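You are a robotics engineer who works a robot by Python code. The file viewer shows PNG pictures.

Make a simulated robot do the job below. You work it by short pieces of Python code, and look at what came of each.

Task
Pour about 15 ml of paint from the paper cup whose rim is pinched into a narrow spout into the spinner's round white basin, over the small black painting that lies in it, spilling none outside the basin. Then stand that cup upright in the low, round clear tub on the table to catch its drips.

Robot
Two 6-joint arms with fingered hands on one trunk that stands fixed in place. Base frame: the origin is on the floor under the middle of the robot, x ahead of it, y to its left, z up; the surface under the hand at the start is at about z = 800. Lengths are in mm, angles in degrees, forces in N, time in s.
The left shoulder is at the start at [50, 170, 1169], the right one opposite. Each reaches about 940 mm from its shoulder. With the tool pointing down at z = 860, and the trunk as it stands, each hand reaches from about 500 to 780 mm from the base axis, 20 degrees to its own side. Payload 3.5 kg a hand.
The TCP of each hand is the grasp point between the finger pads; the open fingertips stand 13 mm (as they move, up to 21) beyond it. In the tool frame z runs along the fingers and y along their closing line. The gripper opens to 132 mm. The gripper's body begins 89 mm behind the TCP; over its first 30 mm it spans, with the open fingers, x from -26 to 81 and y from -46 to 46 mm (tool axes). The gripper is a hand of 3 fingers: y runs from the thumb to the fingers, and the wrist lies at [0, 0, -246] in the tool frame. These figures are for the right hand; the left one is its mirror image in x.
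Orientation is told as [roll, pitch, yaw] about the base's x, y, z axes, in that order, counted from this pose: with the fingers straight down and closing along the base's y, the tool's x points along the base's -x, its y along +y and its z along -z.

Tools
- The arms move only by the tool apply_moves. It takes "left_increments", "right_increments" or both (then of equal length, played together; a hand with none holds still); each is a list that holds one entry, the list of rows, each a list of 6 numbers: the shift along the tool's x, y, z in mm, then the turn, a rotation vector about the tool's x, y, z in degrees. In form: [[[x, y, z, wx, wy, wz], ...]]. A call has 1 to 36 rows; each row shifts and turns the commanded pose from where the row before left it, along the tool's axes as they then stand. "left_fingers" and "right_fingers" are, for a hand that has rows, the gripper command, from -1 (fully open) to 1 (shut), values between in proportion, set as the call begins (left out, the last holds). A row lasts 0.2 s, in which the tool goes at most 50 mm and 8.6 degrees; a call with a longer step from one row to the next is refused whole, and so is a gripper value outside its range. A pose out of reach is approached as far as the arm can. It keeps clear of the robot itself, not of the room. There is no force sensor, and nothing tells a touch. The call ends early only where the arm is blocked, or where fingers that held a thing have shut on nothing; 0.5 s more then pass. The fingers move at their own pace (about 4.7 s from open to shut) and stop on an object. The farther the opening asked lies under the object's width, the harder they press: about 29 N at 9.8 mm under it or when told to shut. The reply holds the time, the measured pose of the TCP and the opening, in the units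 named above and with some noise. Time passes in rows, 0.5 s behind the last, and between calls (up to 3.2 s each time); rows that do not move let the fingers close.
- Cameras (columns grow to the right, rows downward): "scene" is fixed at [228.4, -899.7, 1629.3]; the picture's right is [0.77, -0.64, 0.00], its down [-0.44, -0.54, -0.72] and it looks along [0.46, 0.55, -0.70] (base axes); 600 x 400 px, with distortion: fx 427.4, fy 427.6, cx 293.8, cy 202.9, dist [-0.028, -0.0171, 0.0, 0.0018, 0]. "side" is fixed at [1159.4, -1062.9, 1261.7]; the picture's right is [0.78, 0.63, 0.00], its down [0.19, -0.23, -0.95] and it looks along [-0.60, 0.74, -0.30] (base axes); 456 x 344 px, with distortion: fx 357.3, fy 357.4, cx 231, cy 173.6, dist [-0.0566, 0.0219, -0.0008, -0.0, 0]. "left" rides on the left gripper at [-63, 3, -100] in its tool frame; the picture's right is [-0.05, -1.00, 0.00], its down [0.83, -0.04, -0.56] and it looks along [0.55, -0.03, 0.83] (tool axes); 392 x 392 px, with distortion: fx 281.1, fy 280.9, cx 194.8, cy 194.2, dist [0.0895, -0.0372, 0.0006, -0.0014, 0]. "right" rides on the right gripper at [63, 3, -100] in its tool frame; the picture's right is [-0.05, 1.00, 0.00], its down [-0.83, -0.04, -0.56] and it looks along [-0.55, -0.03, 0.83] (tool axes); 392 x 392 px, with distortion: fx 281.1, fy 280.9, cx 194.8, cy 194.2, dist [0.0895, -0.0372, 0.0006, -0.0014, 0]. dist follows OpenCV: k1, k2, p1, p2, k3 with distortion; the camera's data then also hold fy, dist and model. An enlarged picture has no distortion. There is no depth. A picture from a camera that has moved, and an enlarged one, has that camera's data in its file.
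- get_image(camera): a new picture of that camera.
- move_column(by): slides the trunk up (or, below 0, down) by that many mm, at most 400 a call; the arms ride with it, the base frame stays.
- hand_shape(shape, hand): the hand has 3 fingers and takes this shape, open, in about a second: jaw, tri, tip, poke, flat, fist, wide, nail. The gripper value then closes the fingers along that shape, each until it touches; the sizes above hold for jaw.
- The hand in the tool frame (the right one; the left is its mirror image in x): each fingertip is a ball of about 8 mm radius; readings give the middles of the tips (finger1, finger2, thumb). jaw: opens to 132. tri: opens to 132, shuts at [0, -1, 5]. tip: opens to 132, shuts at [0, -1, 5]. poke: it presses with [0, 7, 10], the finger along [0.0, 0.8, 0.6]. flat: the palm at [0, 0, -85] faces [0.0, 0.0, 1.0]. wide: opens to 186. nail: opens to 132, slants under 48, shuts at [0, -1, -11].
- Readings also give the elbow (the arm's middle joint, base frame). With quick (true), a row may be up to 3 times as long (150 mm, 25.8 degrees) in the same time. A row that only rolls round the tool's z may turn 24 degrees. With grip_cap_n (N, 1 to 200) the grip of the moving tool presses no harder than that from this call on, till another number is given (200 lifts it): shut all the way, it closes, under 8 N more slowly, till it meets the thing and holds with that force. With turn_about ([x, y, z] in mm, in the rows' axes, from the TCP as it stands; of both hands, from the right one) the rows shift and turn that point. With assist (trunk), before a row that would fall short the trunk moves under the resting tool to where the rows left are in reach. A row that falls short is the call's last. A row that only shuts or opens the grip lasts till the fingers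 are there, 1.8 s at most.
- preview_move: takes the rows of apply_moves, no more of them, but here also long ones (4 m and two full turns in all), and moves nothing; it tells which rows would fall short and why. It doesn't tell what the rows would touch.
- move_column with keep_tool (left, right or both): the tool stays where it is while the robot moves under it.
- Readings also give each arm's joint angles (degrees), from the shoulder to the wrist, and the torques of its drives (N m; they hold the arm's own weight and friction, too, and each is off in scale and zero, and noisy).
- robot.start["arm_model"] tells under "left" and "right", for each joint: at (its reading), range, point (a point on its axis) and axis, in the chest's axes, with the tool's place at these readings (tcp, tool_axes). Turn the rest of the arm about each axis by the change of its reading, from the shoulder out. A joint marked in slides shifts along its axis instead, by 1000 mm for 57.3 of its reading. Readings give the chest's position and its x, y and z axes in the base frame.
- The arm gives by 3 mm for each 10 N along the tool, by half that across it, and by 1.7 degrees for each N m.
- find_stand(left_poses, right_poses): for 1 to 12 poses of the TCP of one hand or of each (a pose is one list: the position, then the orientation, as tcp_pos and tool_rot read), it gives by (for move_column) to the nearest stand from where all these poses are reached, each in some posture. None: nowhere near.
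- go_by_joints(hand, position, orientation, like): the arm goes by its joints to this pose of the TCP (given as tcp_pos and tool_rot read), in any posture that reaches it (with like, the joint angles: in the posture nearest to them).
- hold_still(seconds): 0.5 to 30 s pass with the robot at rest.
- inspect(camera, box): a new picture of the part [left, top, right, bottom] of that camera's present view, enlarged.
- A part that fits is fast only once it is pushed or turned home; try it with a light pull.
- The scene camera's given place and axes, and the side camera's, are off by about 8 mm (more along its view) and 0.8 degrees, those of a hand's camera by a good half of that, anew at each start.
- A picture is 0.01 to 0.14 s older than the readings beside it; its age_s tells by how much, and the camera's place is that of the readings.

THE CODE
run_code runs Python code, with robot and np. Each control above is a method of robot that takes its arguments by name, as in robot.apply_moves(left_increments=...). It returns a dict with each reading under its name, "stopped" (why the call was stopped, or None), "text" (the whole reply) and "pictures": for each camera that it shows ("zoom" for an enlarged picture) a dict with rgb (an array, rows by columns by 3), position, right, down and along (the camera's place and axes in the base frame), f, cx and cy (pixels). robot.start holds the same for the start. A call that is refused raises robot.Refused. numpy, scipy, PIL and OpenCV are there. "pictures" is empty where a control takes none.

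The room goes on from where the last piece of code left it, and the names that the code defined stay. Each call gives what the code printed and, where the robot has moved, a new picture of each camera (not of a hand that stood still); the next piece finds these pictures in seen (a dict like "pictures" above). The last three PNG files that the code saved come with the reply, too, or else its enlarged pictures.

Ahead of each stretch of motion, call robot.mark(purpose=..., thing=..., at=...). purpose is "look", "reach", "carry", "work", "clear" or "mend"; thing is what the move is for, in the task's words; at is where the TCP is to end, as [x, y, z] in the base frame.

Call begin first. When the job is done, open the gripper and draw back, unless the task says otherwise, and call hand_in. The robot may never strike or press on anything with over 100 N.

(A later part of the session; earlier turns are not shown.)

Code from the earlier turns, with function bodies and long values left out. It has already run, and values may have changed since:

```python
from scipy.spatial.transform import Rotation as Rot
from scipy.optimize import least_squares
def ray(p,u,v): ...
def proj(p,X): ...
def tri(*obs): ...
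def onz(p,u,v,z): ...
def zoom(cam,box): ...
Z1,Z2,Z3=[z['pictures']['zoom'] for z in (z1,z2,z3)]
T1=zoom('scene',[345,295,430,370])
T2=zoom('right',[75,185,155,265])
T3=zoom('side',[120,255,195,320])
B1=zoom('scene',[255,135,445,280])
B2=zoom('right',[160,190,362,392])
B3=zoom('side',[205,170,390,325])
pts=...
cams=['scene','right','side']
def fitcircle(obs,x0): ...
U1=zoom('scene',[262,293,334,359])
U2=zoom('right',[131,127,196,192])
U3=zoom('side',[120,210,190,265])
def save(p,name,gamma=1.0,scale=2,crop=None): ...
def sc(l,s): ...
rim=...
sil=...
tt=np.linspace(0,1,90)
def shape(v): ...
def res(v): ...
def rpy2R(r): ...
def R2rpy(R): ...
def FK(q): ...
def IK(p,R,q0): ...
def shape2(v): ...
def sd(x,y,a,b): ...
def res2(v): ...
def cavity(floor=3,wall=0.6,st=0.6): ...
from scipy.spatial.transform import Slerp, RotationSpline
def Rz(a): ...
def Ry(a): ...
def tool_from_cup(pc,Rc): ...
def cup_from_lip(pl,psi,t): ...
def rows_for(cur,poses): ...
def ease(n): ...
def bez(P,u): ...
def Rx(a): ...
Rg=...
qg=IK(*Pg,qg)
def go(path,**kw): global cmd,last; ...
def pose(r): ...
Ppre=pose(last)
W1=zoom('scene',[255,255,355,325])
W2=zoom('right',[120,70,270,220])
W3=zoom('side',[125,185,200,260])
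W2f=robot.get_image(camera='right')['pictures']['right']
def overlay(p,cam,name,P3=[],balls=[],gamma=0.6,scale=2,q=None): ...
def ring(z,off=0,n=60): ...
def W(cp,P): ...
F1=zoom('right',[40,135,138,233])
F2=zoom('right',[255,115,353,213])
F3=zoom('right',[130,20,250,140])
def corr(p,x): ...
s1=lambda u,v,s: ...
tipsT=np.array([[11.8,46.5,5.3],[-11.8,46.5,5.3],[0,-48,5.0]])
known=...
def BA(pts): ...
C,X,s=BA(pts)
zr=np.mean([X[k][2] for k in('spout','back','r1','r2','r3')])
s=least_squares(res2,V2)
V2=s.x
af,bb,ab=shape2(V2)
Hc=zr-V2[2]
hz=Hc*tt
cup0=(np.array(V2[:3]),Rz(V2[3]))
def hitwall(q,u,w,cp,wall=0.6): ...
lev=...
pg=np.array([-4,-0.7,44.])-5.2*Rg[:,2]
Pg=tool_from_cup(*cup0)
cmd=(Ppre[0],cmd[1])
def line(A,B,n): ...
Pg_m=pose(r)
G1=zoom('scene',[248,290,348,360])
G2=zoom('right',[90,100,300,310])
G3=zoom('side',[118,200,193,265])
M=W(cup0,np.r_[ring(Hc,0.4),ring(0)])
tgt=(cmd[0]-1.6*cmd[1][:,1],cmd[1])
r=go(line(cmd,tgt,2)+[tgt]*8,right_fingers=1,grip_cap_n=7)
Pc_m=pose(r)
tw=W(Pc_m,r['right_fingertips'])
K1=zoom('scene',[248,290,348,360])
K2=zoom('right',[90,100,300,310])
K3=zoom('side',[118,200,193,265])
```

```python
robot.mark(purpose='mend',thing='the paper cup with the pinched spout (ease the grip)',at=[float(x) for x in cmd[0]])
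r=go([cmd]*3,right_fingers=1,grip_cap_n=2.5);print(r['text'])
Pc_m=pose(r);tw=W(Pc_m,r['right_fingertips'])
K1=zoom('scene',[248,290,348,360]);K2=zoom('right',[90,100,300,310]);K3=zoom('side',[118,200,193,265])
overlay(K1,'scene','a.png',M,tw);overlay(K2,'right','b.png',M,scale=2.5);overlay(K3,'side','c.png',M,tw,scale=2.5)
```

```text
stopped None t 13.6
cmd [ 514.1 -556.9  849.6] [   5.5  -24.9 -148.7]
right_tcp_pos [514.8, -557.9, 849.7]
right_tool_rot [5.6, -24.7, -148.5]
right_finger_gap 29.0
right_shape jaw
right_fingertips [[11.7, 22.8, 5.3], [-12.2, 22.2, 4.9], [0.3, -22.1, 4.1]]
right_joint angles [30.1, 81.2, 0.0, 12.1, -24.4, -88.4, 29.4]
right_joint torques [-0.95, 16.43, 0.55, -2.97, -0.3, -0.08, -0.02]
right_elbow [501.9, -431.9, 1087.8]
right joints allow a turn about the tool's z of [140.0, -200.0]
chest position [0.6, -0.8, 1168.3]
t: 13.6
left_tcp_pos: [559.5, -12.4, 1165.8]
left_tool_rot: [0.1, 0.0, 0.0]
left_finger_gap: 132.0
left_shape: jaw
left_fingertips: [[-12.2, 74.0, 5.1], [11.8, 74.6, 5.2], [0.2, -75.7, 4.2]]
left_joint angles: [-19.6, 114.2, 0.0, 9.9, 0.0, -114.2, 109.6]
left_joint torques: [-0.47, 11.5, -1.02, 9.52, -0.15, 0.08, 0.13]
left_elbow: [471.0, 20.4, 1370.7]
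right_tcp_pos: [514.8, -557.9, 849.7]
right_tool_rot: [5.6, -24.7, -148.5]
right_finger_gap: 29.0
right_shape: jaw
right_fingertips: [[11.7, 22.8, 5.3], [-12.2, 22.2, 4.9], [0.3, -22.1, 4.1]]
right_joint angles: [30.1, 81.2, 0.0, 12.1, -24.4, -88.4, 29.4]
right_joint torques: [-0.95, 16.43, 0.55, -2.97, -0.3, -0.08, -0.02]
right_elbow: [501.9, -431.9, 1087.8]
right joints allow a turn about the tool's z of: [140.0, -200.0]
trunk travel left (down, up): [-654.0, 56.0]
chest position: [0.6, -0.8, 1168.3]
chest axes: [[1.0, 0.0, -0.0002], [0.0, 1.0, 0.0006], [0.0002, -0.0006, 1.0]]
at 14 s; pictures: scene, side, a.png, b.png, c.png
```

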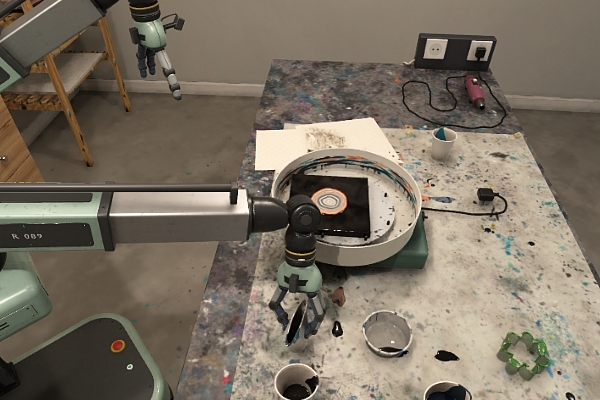

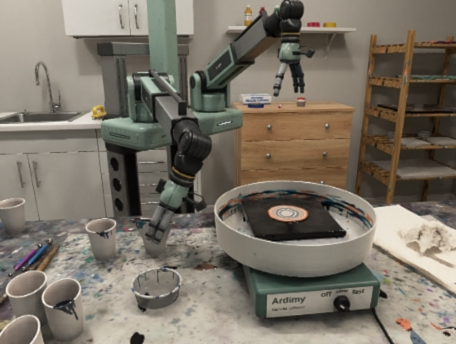

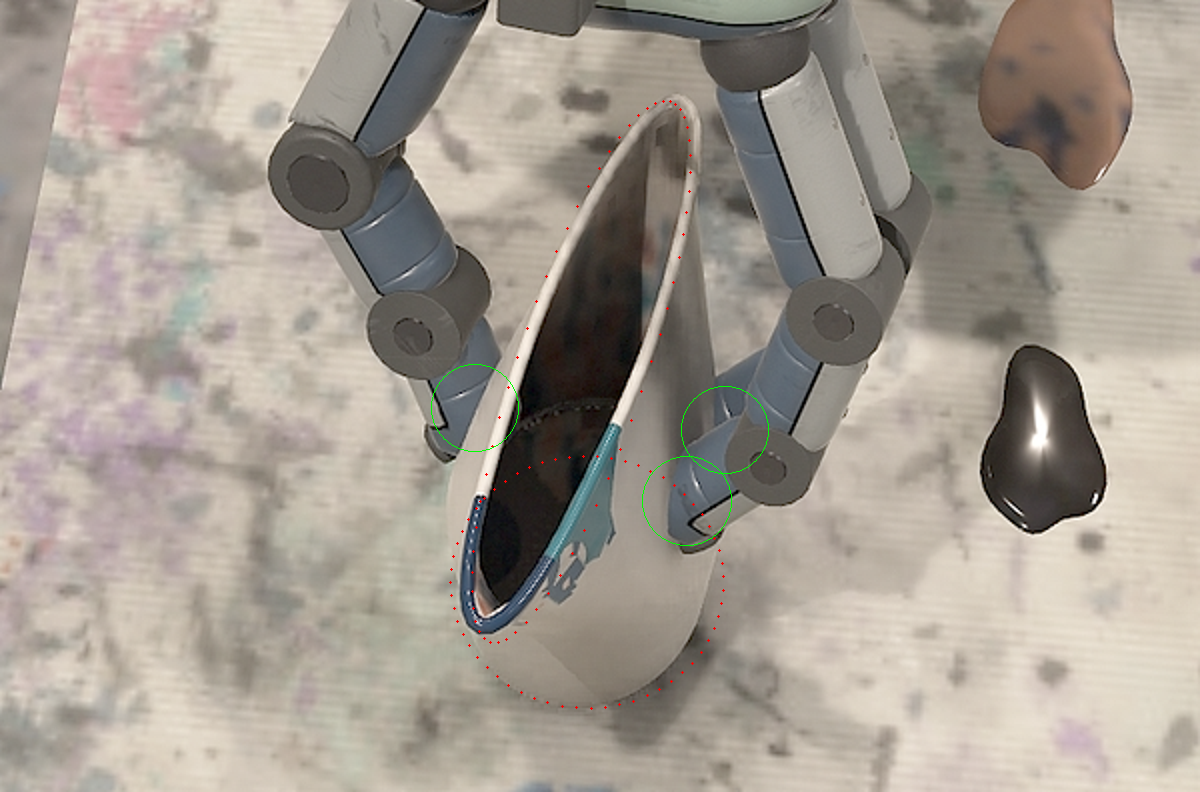

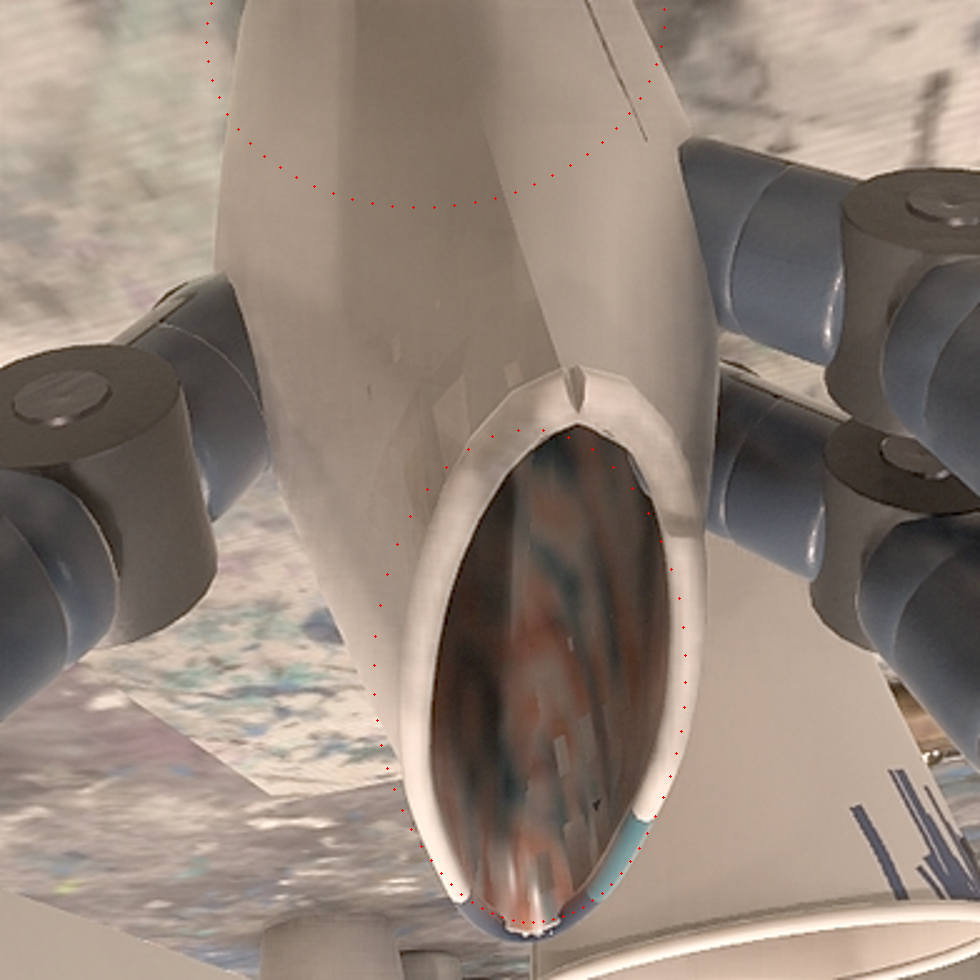

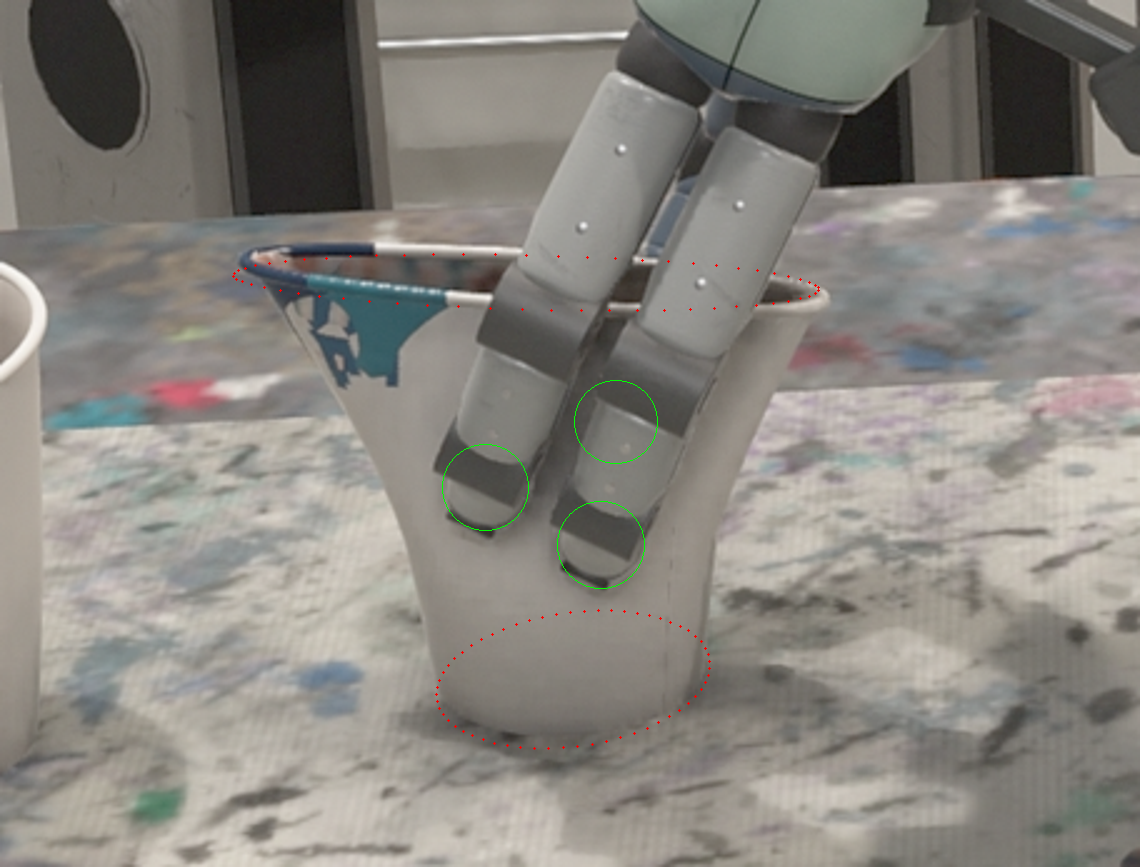

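```python
r=robot.hold_still(seconds=1.0)
print(r['t'],r['right_finger_gap'],r['right_fingertips'],r['right_tcp_pos'],r['right_tool_rot'])
K2=zoom('right',[90,100,300,310]);K4=zoom('right',[110,50,270,210])
overlay(K2,'right','b.png',M,scale=2.5);overlay(K4,'right','c.png',M,scale=2.5)
```

```text
14.6 27.4 [[11.7, 22.2, 4.7], [-12.2, 22.2, 4.9], [0.0, -23.6, 4.9]] [514.8, -557.9, 849.9] [5.6, -24.7, -148.5]
at 15 s; pictures: scene, side, b.png, c.png
```

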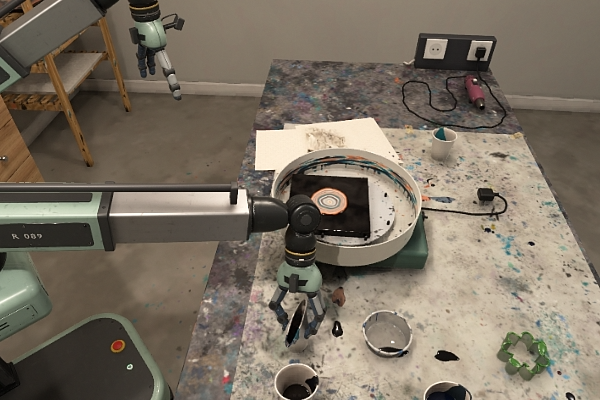

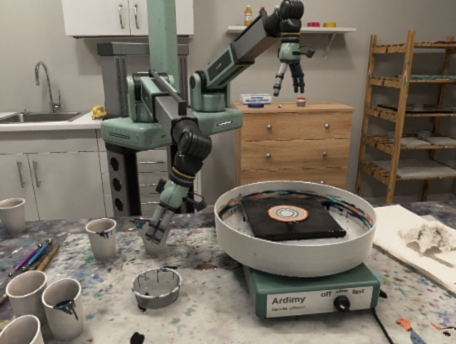

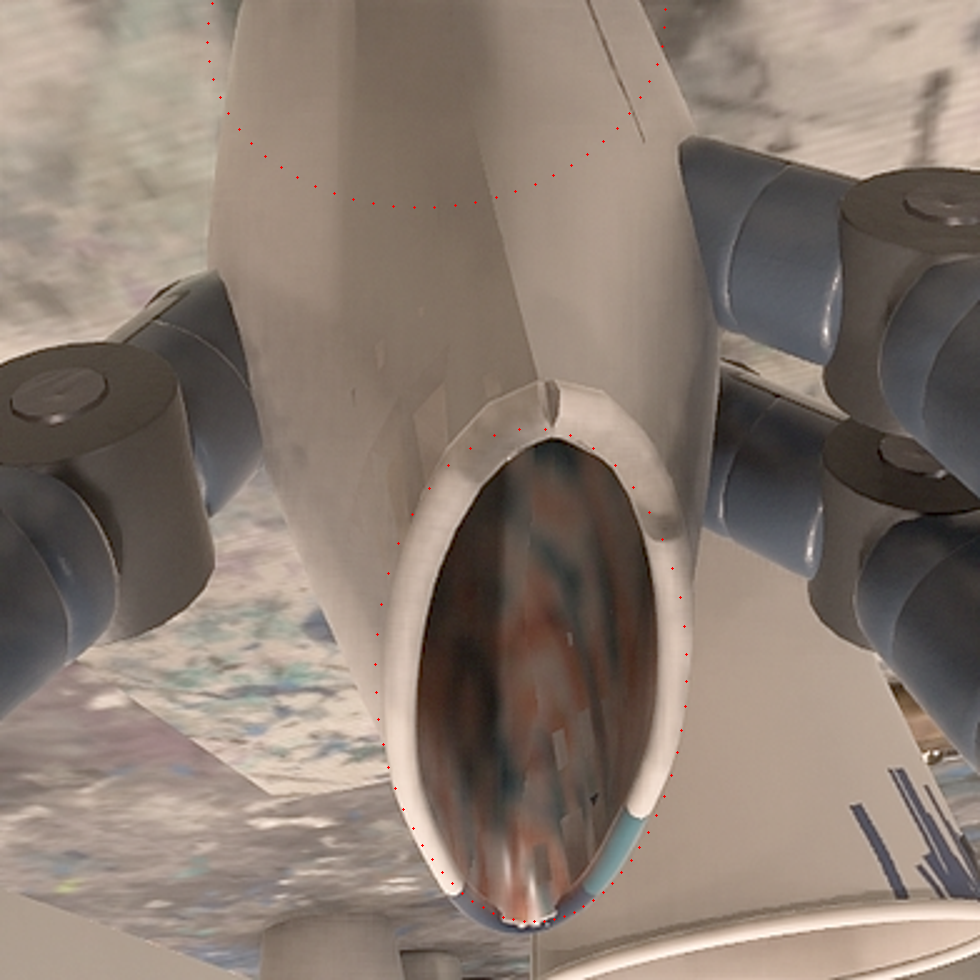

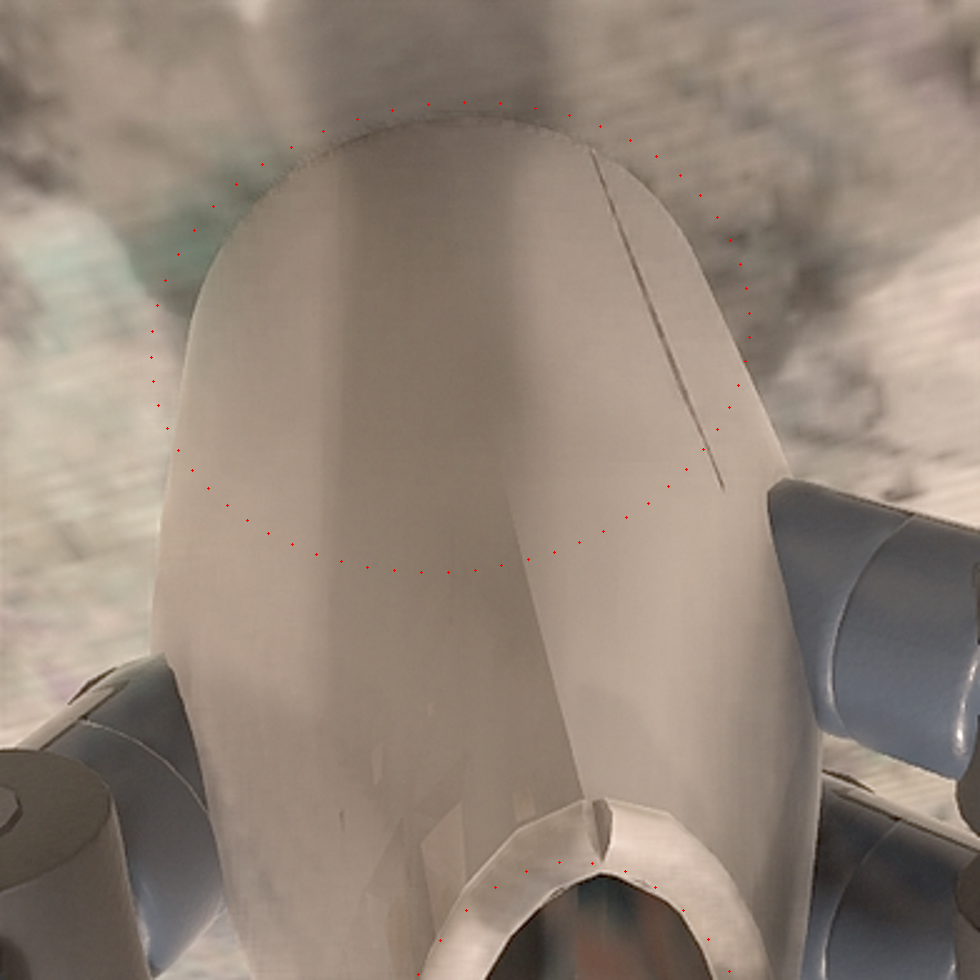

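```python
robot.mark(purpose='carry',thing='the paper cup with the pinched spout',at=[785.,-335.,1000.])
r=go(line(cmd,(cmd[0]+[0,0,25],cmd[1]),6),right_fingers=1,grip_cap_n=3.5)
L2=zoom('right',[80,60,330,310]);L3=zoom('side',[116,190,196,265]);L1=zoom('scene',[248,285,348,360])
save(L2,'b.png',0.6,2.5);save(L3,'c.png',0.6,2.5);save(L1,'a.png',0.6,2)
```

```text
stopped None t 16.1
cmd [ 514.1 -556.9  874.6] [   5.5  -24.9 -148.7]
right_tcp_pos [514.3, -558.2, 874.3]
right_tool_rot [5.6, -24.7, -148.4]
right_finger_gap 28.1
right_shape jaw
right_fingertips [[11.7, 22.2, 4.7], [-12.2, 22.2, 4.9], [0.0, -23.6, 4.9]]
right_joint angles [30.1, 83.5, 0.0, 11.9, -24.4, -90.5, 28.4]
right_joint torques [-1.18, 16.93, 0.4, -2.12, -0.37, -0.19, -0.05]
right_elbow [504.1, -432.4, 1108.5]
right joints allow a turn about the tool's z of [140.0, -200.0]
chest position [0.6, -0.8, 1168.3]
at 16 s; pictures: scene, right, side, b.png, c.png, a.png
```

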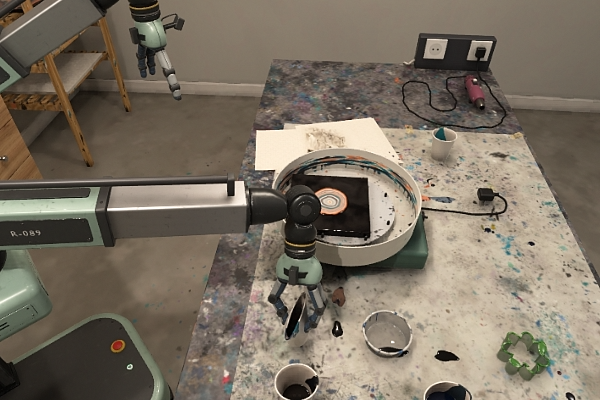

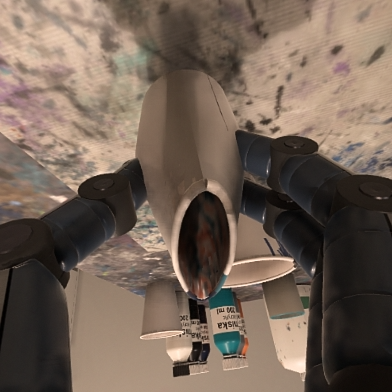

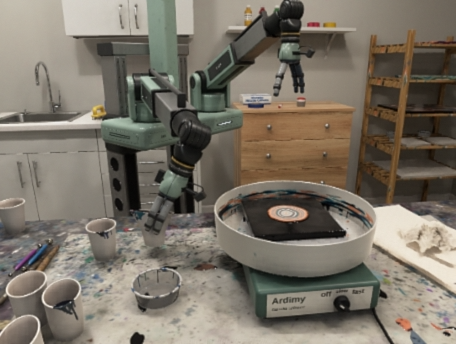

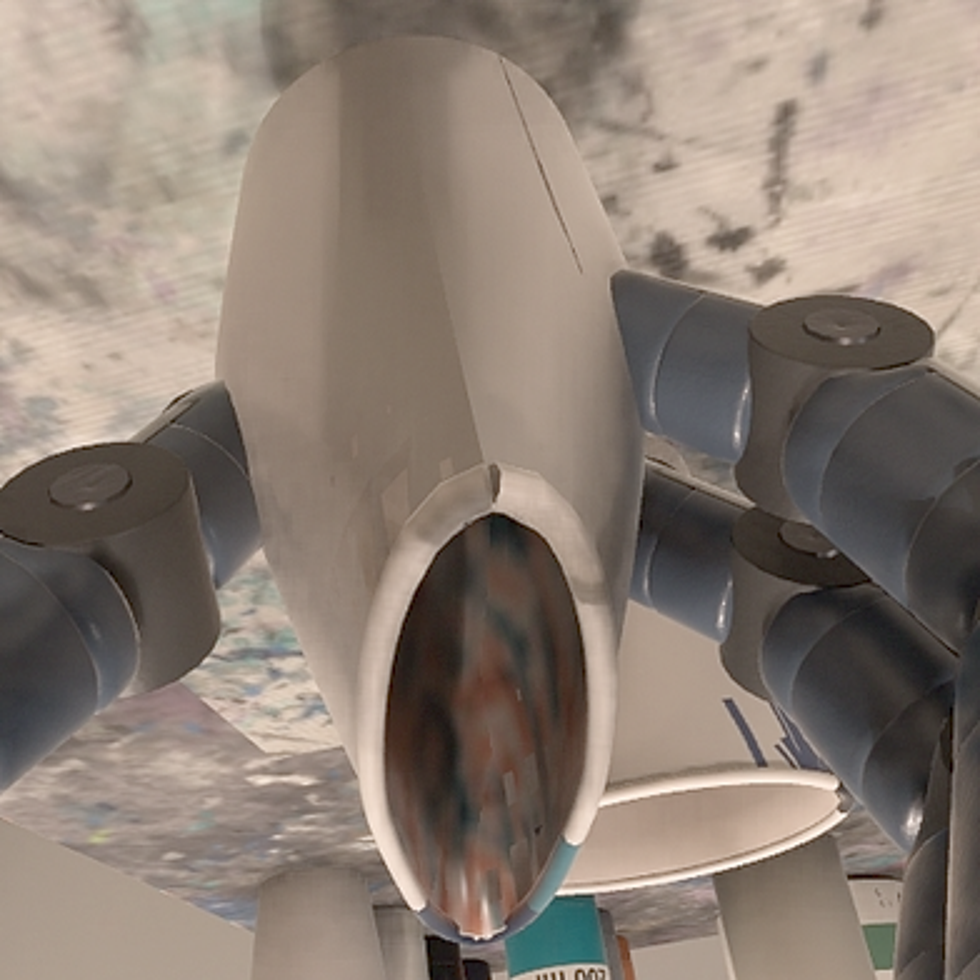

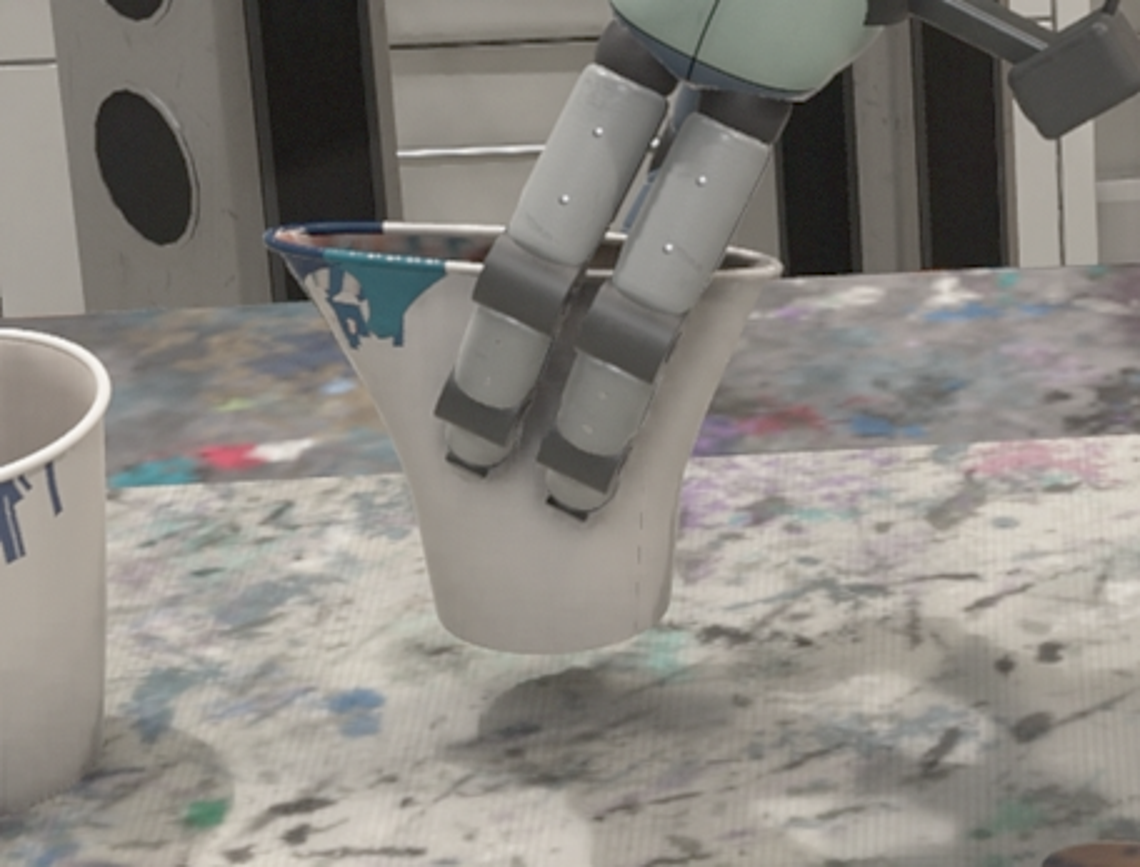

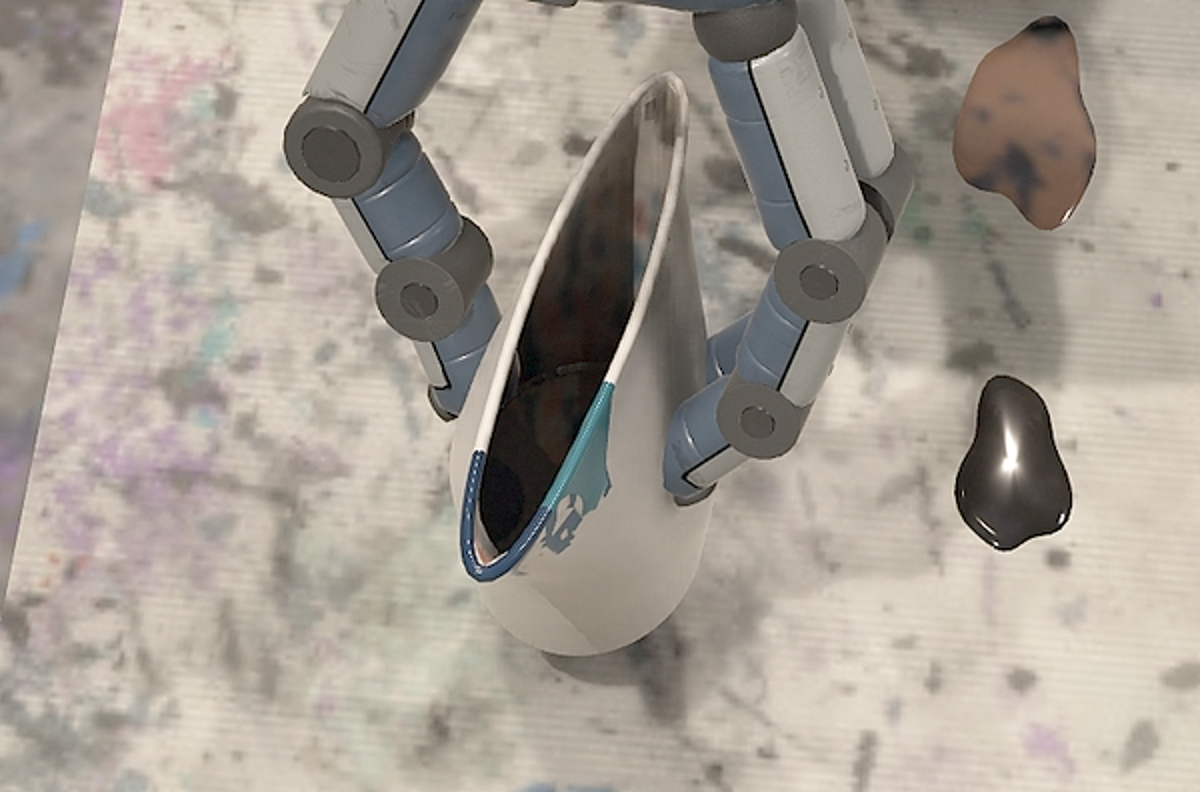

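```python
np.set_printoptions(precision=2)
def inv(cp,P): return (np.array(P)-cp[0])@cp[1]
FT={k:inv(cup0,X[k]) for k in('spout','back','r1','r2','r3')}
def hitout(q,u,w,cp):
    o,d=ray(q,u,w);o=inv(cp,o);d=cp[1].T@d
    z=np.linspace(60,0,3000);P=o+np.outer((z-o[2])/d[2],d)
    A=np.where(P[:,0]>0,np.interp(z,hz,af),np.interp(z,hz,ab));B=np.interp(z,hz,bb)
    k=np.hypot(P[:,0]/A,P[:,1]/B);i=np.where(k<1)[0];return P[i.min()] if len(i) else P[k.argmin()]
cR=lambda p:corr(p,C['right'])
FT['sb']=hitout(cR(F3),*s1(571,140,2.5),cup0);FT['st']=hitout(cR(F3),*s1(682,394,2.5),cup0)
print(FT,hitout(cR(G2),*s1(637,133,2.5),cup0))
def fitcup(feat,sils,guess,s0=0.89):
    def unpack(v): return (guess[0]+v[:3],guess[1]@Rot.from_rotvec(np.radians(v[3:6])).as_matrix()),np.array([v[7],v[6],v[8]])
    def f(v):
        cp,S=unpack(v);r=[]
        for cam,p,scale,d in feat:
            q=corr(p,C[cam])
            if cam!='right': q['position']=q['position']+v[9:12] if cam=='side' else q['position']+v[12:15]
            for k,(u,w) in d.items():
                x=W(cp,FT[k]*S);dep=(x-q['position'])@q['along']
                r+=list((proj(q,x)[0]-s1(u,w,scale))*dep/q['f']/(0.2 if cam=='right' else 0.35))
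        for cam,p,scale,uv in sils:
            q=corr(p,C[cam])
            if cam!='right': q['position']=q['position']+v[9:12] if cam=='side' else q['position']+v[12:15]
            for u,w in sc(uv,scale):
                o,d=ray(q,u,w);o=inv(cp,o)/S;d=cp[1].T@d/S
                t0=-(o-[0,0,40])@d/(d@d);P=o+np.outer(t0+np.linspace(-80,80,641),d)
                z=np.clip(P[:,2],0,Hc);e=sd(P[:,0],P[:,1],np.where(P[:,0]>0,np.interp(z,hz,af),np.interp(z,hz,ab)),np.interp(z,hz,bb))
                r.append(np.maximum(e,np.maximum(-P[:,2],P[:,2]-Hc)).min()/0.35)
        r+=list(v[9:15]/1.0)+[(v[7]-1)/0.03,(v[8]-1)/0.03,(v[6]-s0)/0.1]
        return np.array(r)
    s=least_squares(f,np.r_[np.zeros(6),s0,1,1,np.zeros(6)],diff_step=None,x_scale=np.r_[np.ones(6),[0.02]*3,np.ones(6)]);cp,S=unpack(s.x)
    print('cup',cp[0],'yaw,pitch,roll',Rot.from_matrix(cp[1]).as_euler('ZYX',degrees=True),'S',S,'rms',np.sqrt((s.fun**2).mean()),'camshift',s.x[9:])
    return cp,S
fitcup([('right',G2,2.5,dict(back=(487,418),r1=(444,885),r2=(640,804),r3=(600,880),spout=(520,915),st=(637,133)))],[('right',G2,2.5,[(187,20),(160,250),(210,430),(290,600),(665,20),(733,200),(722,430)])],cup0,1.0)
Pl=pose(last)
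cupL,S=fitcup([('right',L2,2.5,dict(back=(494,493),r1=(424,910),r2=(574,843),r3=(541,908),spout=(479,938),st=(582,274),sb=(502,56))),
('side',L3,2.5,dict(spout=(272,237),r1=(385,228),r2=(444,267),r3=(324,255),back=(777,268))),
('scene',L1,2,dict(spout=(482,574),r1=(480,452),r2=(610,383),r3=(546,509),back=(668,77)))],
[('right',L2,2.5,[(420,35),(310,68),(250,150),(228,260),(216,360),(290,630),(560,110),(615,240)]),('side',L3,2.5,[(550,654),(470,641),(637,636),(435,595),(420,520),(390,435),(345,355),(672,580),(683,480),(720,385)])],(cup0[0]+[0,0,25],cup0[1]))
print('in hand',inv(cupL,Pl[0]),pg,np.degrees(Rot.from_matrix(cupL[1].T@Pl[1]@Rg.T).as_rotvec()))
```

```text
{'spout': array([58.93,  0.05, 83.16]), 'back': array([-52.98,  -0.25,  82.81]), 'r1': array([36.44, -9.21, 83.64]), 'r2': array([15.95, 11.21, 83.59]), 'r3': array([43.5 ,  7.95, 83.89]), 'sb': array([-22.65,  12.46,   0.44]), 'st': array([-27.21,  15.62,  41.19])} [-26.99  16.24  43.21]
cup [ 511.77 -562.05  804.45] yaw,pitch,roll [-146.84    0.32   -0.4 ] S [0.99 0.97 0.98] rms 1.2693790144147499 camshift [0. 0. 0. 0. 0. 0.]
cup [ 509.43 -563.24  827.17] yaw,pitch,roll [-148.13   -0.87    0.59] S [1.   0.88 1.  ] rms 1.0890949603999185 camshift [-0.77 -0.06  0.9   0.09 -0.19  0.08]
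in hand [-6.09 -1.22 47.24] [-6.2  -1.11 48.69] [-0.49  1.08  2.09]
at 16 s; pictures: none, as the robot has not moved
```

```python
np.set_printoptions(precision=1)
pg=inv(cupL,Pl[0]);Rg=cupL[1].T@Pl[1]
cmd=(Pl[0].copy(),Pl[1].copy())
bs=fitcircle([('scene',B1,[(88,160),(280,36),(494,180),(300,305)]),('right',B2,[(230,122),(29,250),(200,353),(100,158)]),('side',B3,[(43,85),(403,110),(220,24),(240,170)])],[700,-350,930,170]);print(bs);bs=bs[0]
cupP=np.concatenate([ring(z) for z in np.linspace(0,Hc,10)])
handP=np.array([[x,y,z] for x in(-45,0,50,85) for y in(-46,0,46) for z in(-85,-120)]+[[x,y,z] for x in(-22,22) for y in(-45,45) for z in(13,-40)])
def cup_of(P):
    Rc=P[1]@Rg.T;return P[0]-Rc@pg,Rc
def clear(P):
    Q=np.r_[W(cup_of(P),cupP),W(P,handP)];rad=np.hypot(Q[:,0]-bs[0],Q[:,1]-bs[1])
    d=np.hypot(rad-bs[3],np.maximum(Q[:,2]-bs[2],0)).min();ins=rad<bs[3]
    return np.array([d,(Q[ins,2].min()-912) if ins.any() else 999])
psi=-142
Pend=tool_from_cup(*cup_from_lip([722,-368,980],psi,40))
sl=Slerp([0,1],Rot.from_matrix([cmd[1],Pend[1]]))
sm=lambda x:(lambda c:c*c*(3-2*c))(np.clip(x,0,1))
path=[(bez([cmd[0],cmd[0]+[0,0,215],[640,-450,1070],Pend[0]],u),sl(np.clip((u-0.4)/0.6,0,1)**1.6).as_matrix()) for u in ease(30)]
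q=qg
for P in path[1::2]:
    q=IK(*P,q);print(P[0],Rot.from_matrix(cup_of(P)[1]).as_euler('ZYX',degrees=True),q,clear(P))
print(robot.preview_move(right_increments=[rows_for(cmd,path)])['text'])
```

```text
(array([ 807.3, -395.5,  944. ,  179.8]), array([ 0.6, -3.1, -1.4, -2.9,  0.1, -1.5,  2.2,  1.2, -0.1, -1.5,  2.1,  4.4]))
[ 514.4 -558.1  882.4] [-148.1   -0.9    0.6] [ 30.2  84.2   0.   11.8 -24.4 -91.   28. ] [ 31. 999.]
[ 515.2 -557.4  904. ] [-148.1   -0.9    0.6] [ 30.1  86.1   0.   11.8 -24.4 -92.8  27.3] [ 40.9 999. ]
[ 518.3 -554.8  934. ] [-148.1   -0.9    0.6] [ 29.8  88.9   0.   11.8 -24.4 -95.5  26.4] [ 49.7 999. ]
[ 525.3 -548.7  966.8] [-148.1   -0.9    0.6] [ 29.   91.9   0.   11.9 -24.5 -98.6  25.9] [ 70.6 999. ]
[ 537.7 -537.9  997.4] [-148.1   -0.9    0.6] [  27.6   94.6    0.    12.4  -24.6 -101.6   26.1] [ 94.7 162.4]
[ 556.1 -521.8 1022. ] [-148.1   -0.9    0.6] [  25.6   96.7    0.    13.1  -24.5 -104.4   27. ] [ 87.7 151.3]
[ 580.4 -500.5 1038.4] [-148.    -0.1    0.5] [  23.2   98.1    0.    13.8  -23.7 -106.3   28.8] [ 69.  165.2]
[ 609.6 -474.8 1045.9] [-147.5    3.6    0.3] [  21.2   99.2    0.    14.5  -20.2 -106.1   31. ] [ 57.  153.7]
[ 642.  -446.  1045.4] [-146.7    9.1    0. ] [  19.5   99.6    0.    14.9  -15.2 -104.1   33.4] [51.1 83.8]
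[ 675.4 -416.1 1038.5] [-145.8   15.6   -0.2] [  18.1   99.5    0.    15.2   -9.5 -100.5   35.6] [49.5 72.4]
[ 707.5 -387.2 1027.7] [-144.8   22.6   -0.3] [ 16.9  98.7   0.   15.3  -3.8 -95.8  37.2] [71.6 59.8]
[ 735.9 -361.3 1015.6] [-143.8   29.3   -0.3] [ 16.1  97.6   0.   15.3   1.4 -90.6  37.9] [74.5 46.8]
[ 758.5 -340.7 1004.6] [-142.9   34.8   -0.2] [ 15.5  96.4   0.   15.3   5.8 -85.9  37.9] [72.4 35.6]
[ 773.3 -327.1  996.8] [-142.2   38.6   -0.1] [ 15.1  95.4   0.   15.3   8.8 -82.6  37.6] [68.5 27.9]
[ 778.6 -322.2  993.9] [-142.   40.    0.] [ 15.   95.1   0.   15.3   9.9 -81.4  37.4] [64.9 25.2]
every row is in reach
right fingertips at the last pose, as now bent (base frame): [[804.0, -333.0, 994.0], [786.0, -348.0, 987.0], [768.0, -304.0, 987.0]]
at 16 s; pictures: scene, side
```

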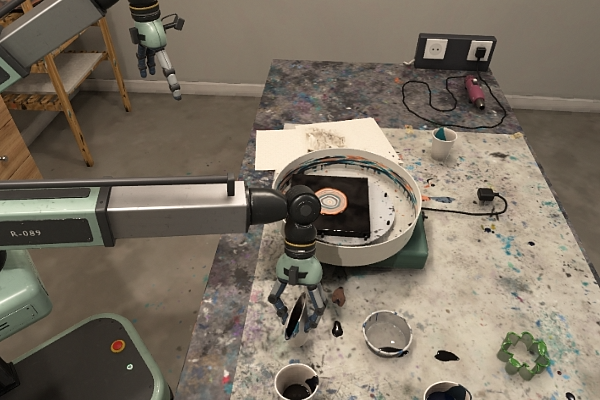

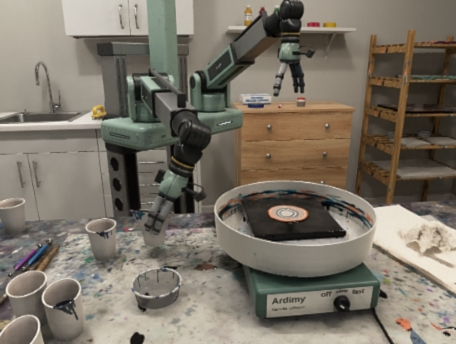

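```python
Pend=tool_from_cup(*cup_from_lip([727,-368,978],psi,40))
sl=Slerp([0,1],Rot.from_matrix([cmd[1],Pend[1]]))
path=[(bez([cmd[0],cmd[0]+[0,0,200],[640,-450,1060],Pend[0]],u),sl(np.clip((u-0.4)/0.6,0,1)**1.6).as_matrix()) for u in ease(30)]
print(np.array([clear(P) for P in path]).min(0))
robot.mark(purpose='carry',thing='the paper cup with the pinched spout',at=[float(x) for x in Pend[0]])
r=go(path)
shots={}
def look(tag,show=True):
    cp=cup_of(pose(last));c=W(cp,[25,0,50])
    u,v=proj(corr(robot.start['pictures']['scene'],C['scene']),c)[0];a=zoom('scene',[int(u-50),int(v-28),int(u+50),int(v+42)])
    u,v=proj(corr(robot.start['pictures']['side'],C['side']),c)[0];s=zoom('side',[int(u-50),int(v-36),int(u+50),int(v+44)])
    b=zoom('right',[80,60,330,310]);b2=zoom('right',[140,178,270,308])
    shots[tag]=dict(scene=a,side=s,right=b,right2=b2,P=pose(last),t=last['t'])
    if show: save(a,'a.png',0.5,2);save(b2,'b.png',0.5,2.5);save(s,'c.png',0.6,2.5)
look('t40')
```

```text
[28.5 23.2]
stopped None t 22.8
cmd [ 783.6 -322.2  991.9] [   4.9   16.2 -142. ]
right_tcp_pos [786.3, -322.9, 992.6]
right_tool_rot [4.8, 16.1, -142.3]
right_finger_gap 28.1
right_shape jaw
right_fingertips [[11.7, 22.2, 4.7], [-12.2, 22.2, 4.9], [0.0, -23.6, 4.9]]
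right_joint angles [14.9, 94.9, 0.0, 15.8, 9.7, -81.4, 37.8]
right_joint torques [-0.66, 19.14, 0.37, 3.38, 0.3, 0.18, -0.04]
right_elbow [624.4, -321.6, 1221.2]
right joints allow a turn about the tool's z of [130.0, -210.0]
chest position [0.8, -0.6, 1168.3]
at 24 s; pictures: scene, right, side, a.png, b.png, c.png
```

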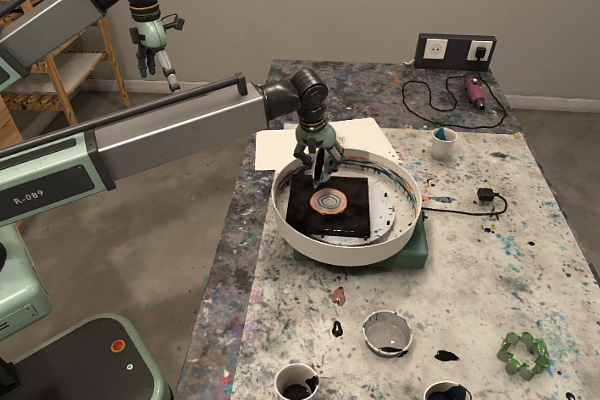

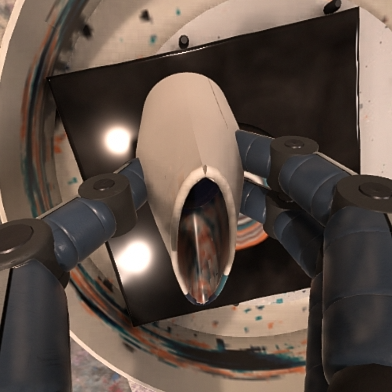

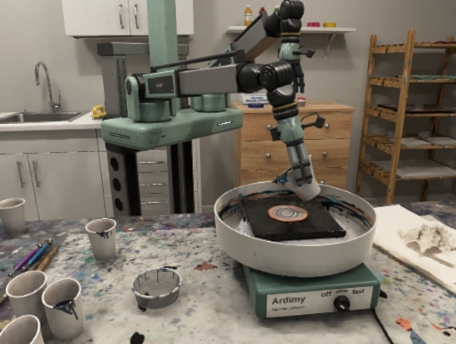

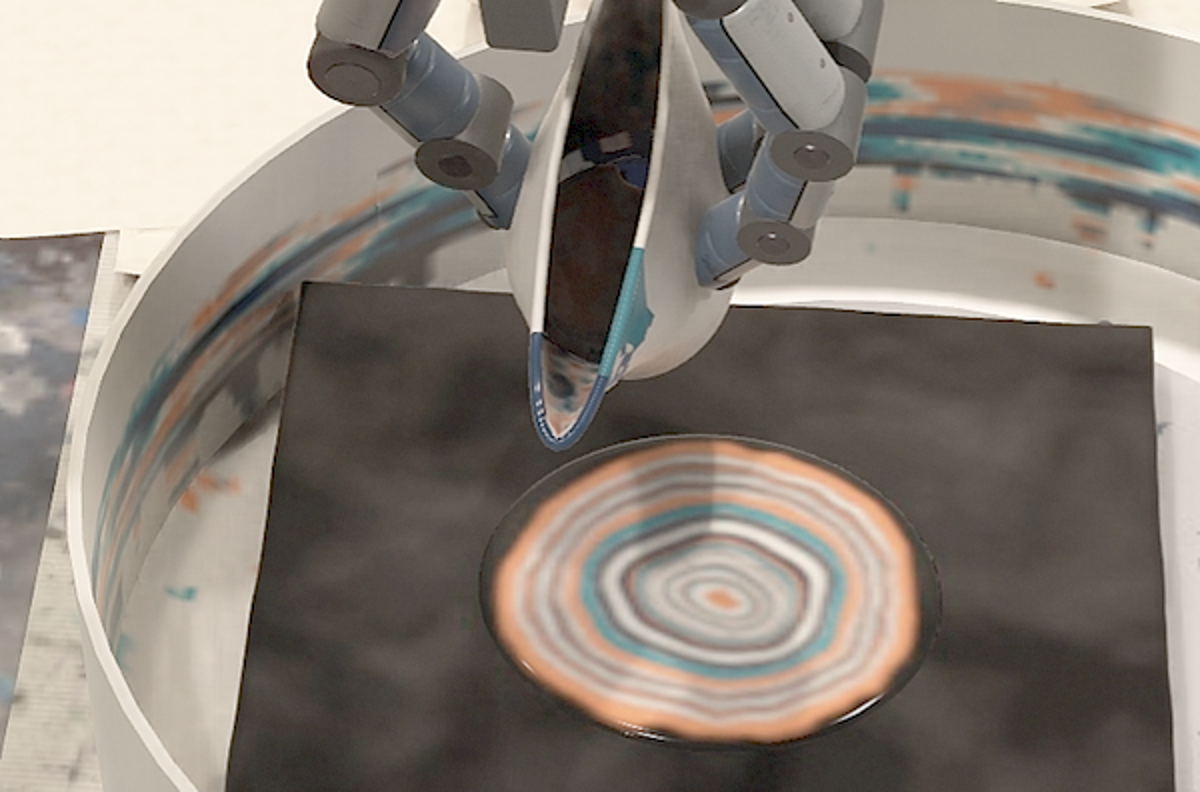

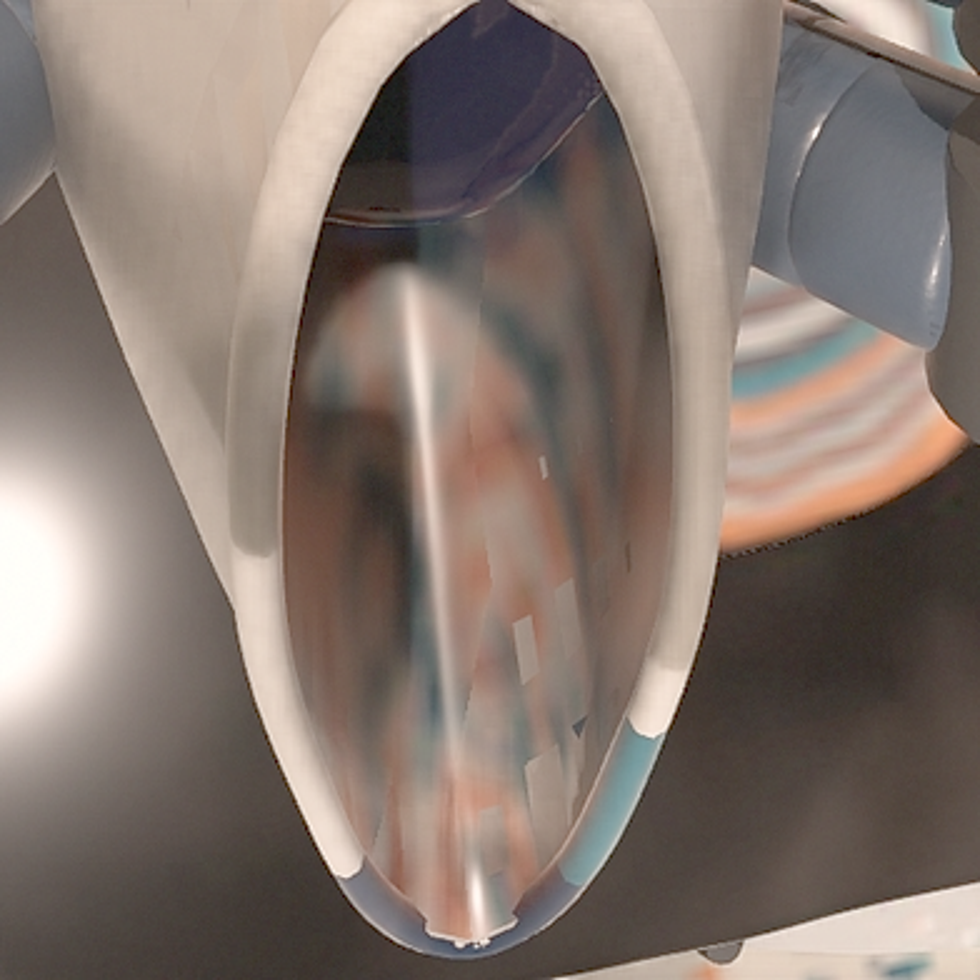

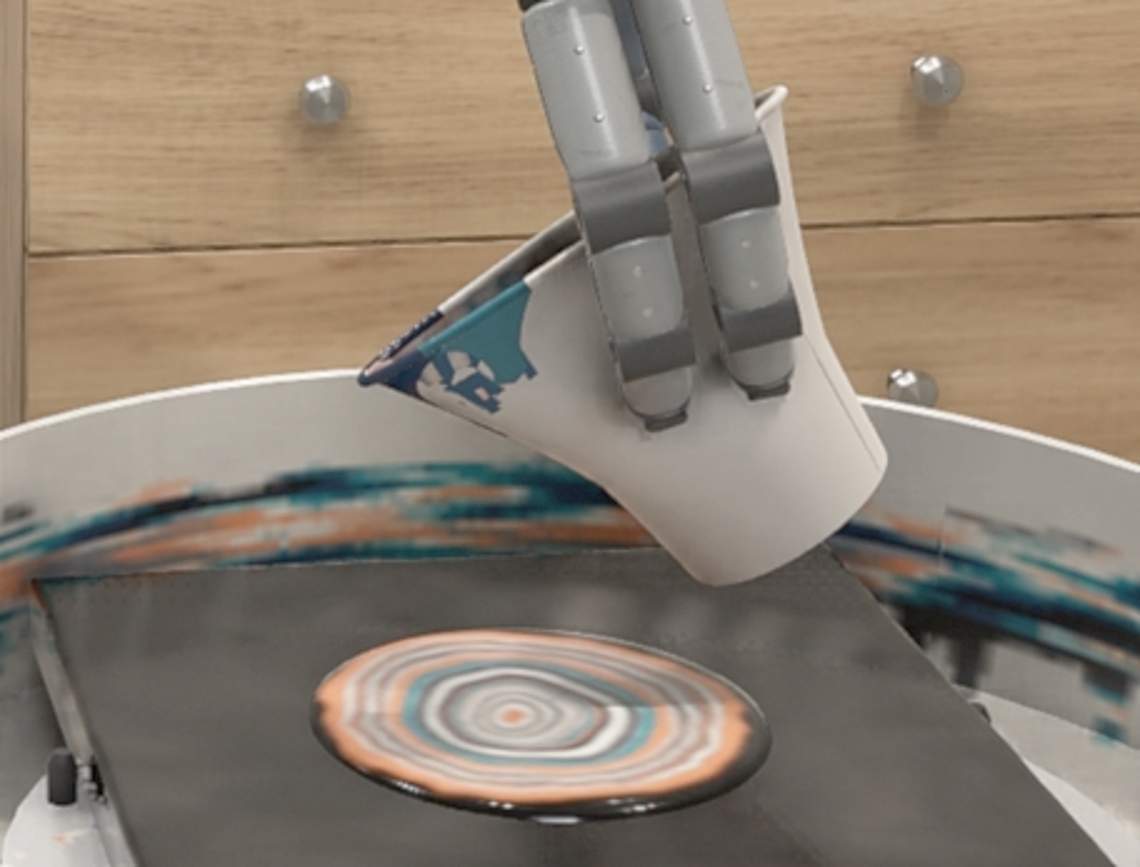

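```python
save(shots['t40']['right'],'b.png',0.6,2.5)
e=zoom('scene',[270,135,370,200]);shots['t40']['scene2']=e;save(e,'a.png',0.4,3,crop=(150,0,450,396))
```

```text
at 27 s; pictures: b.png, a.png
```

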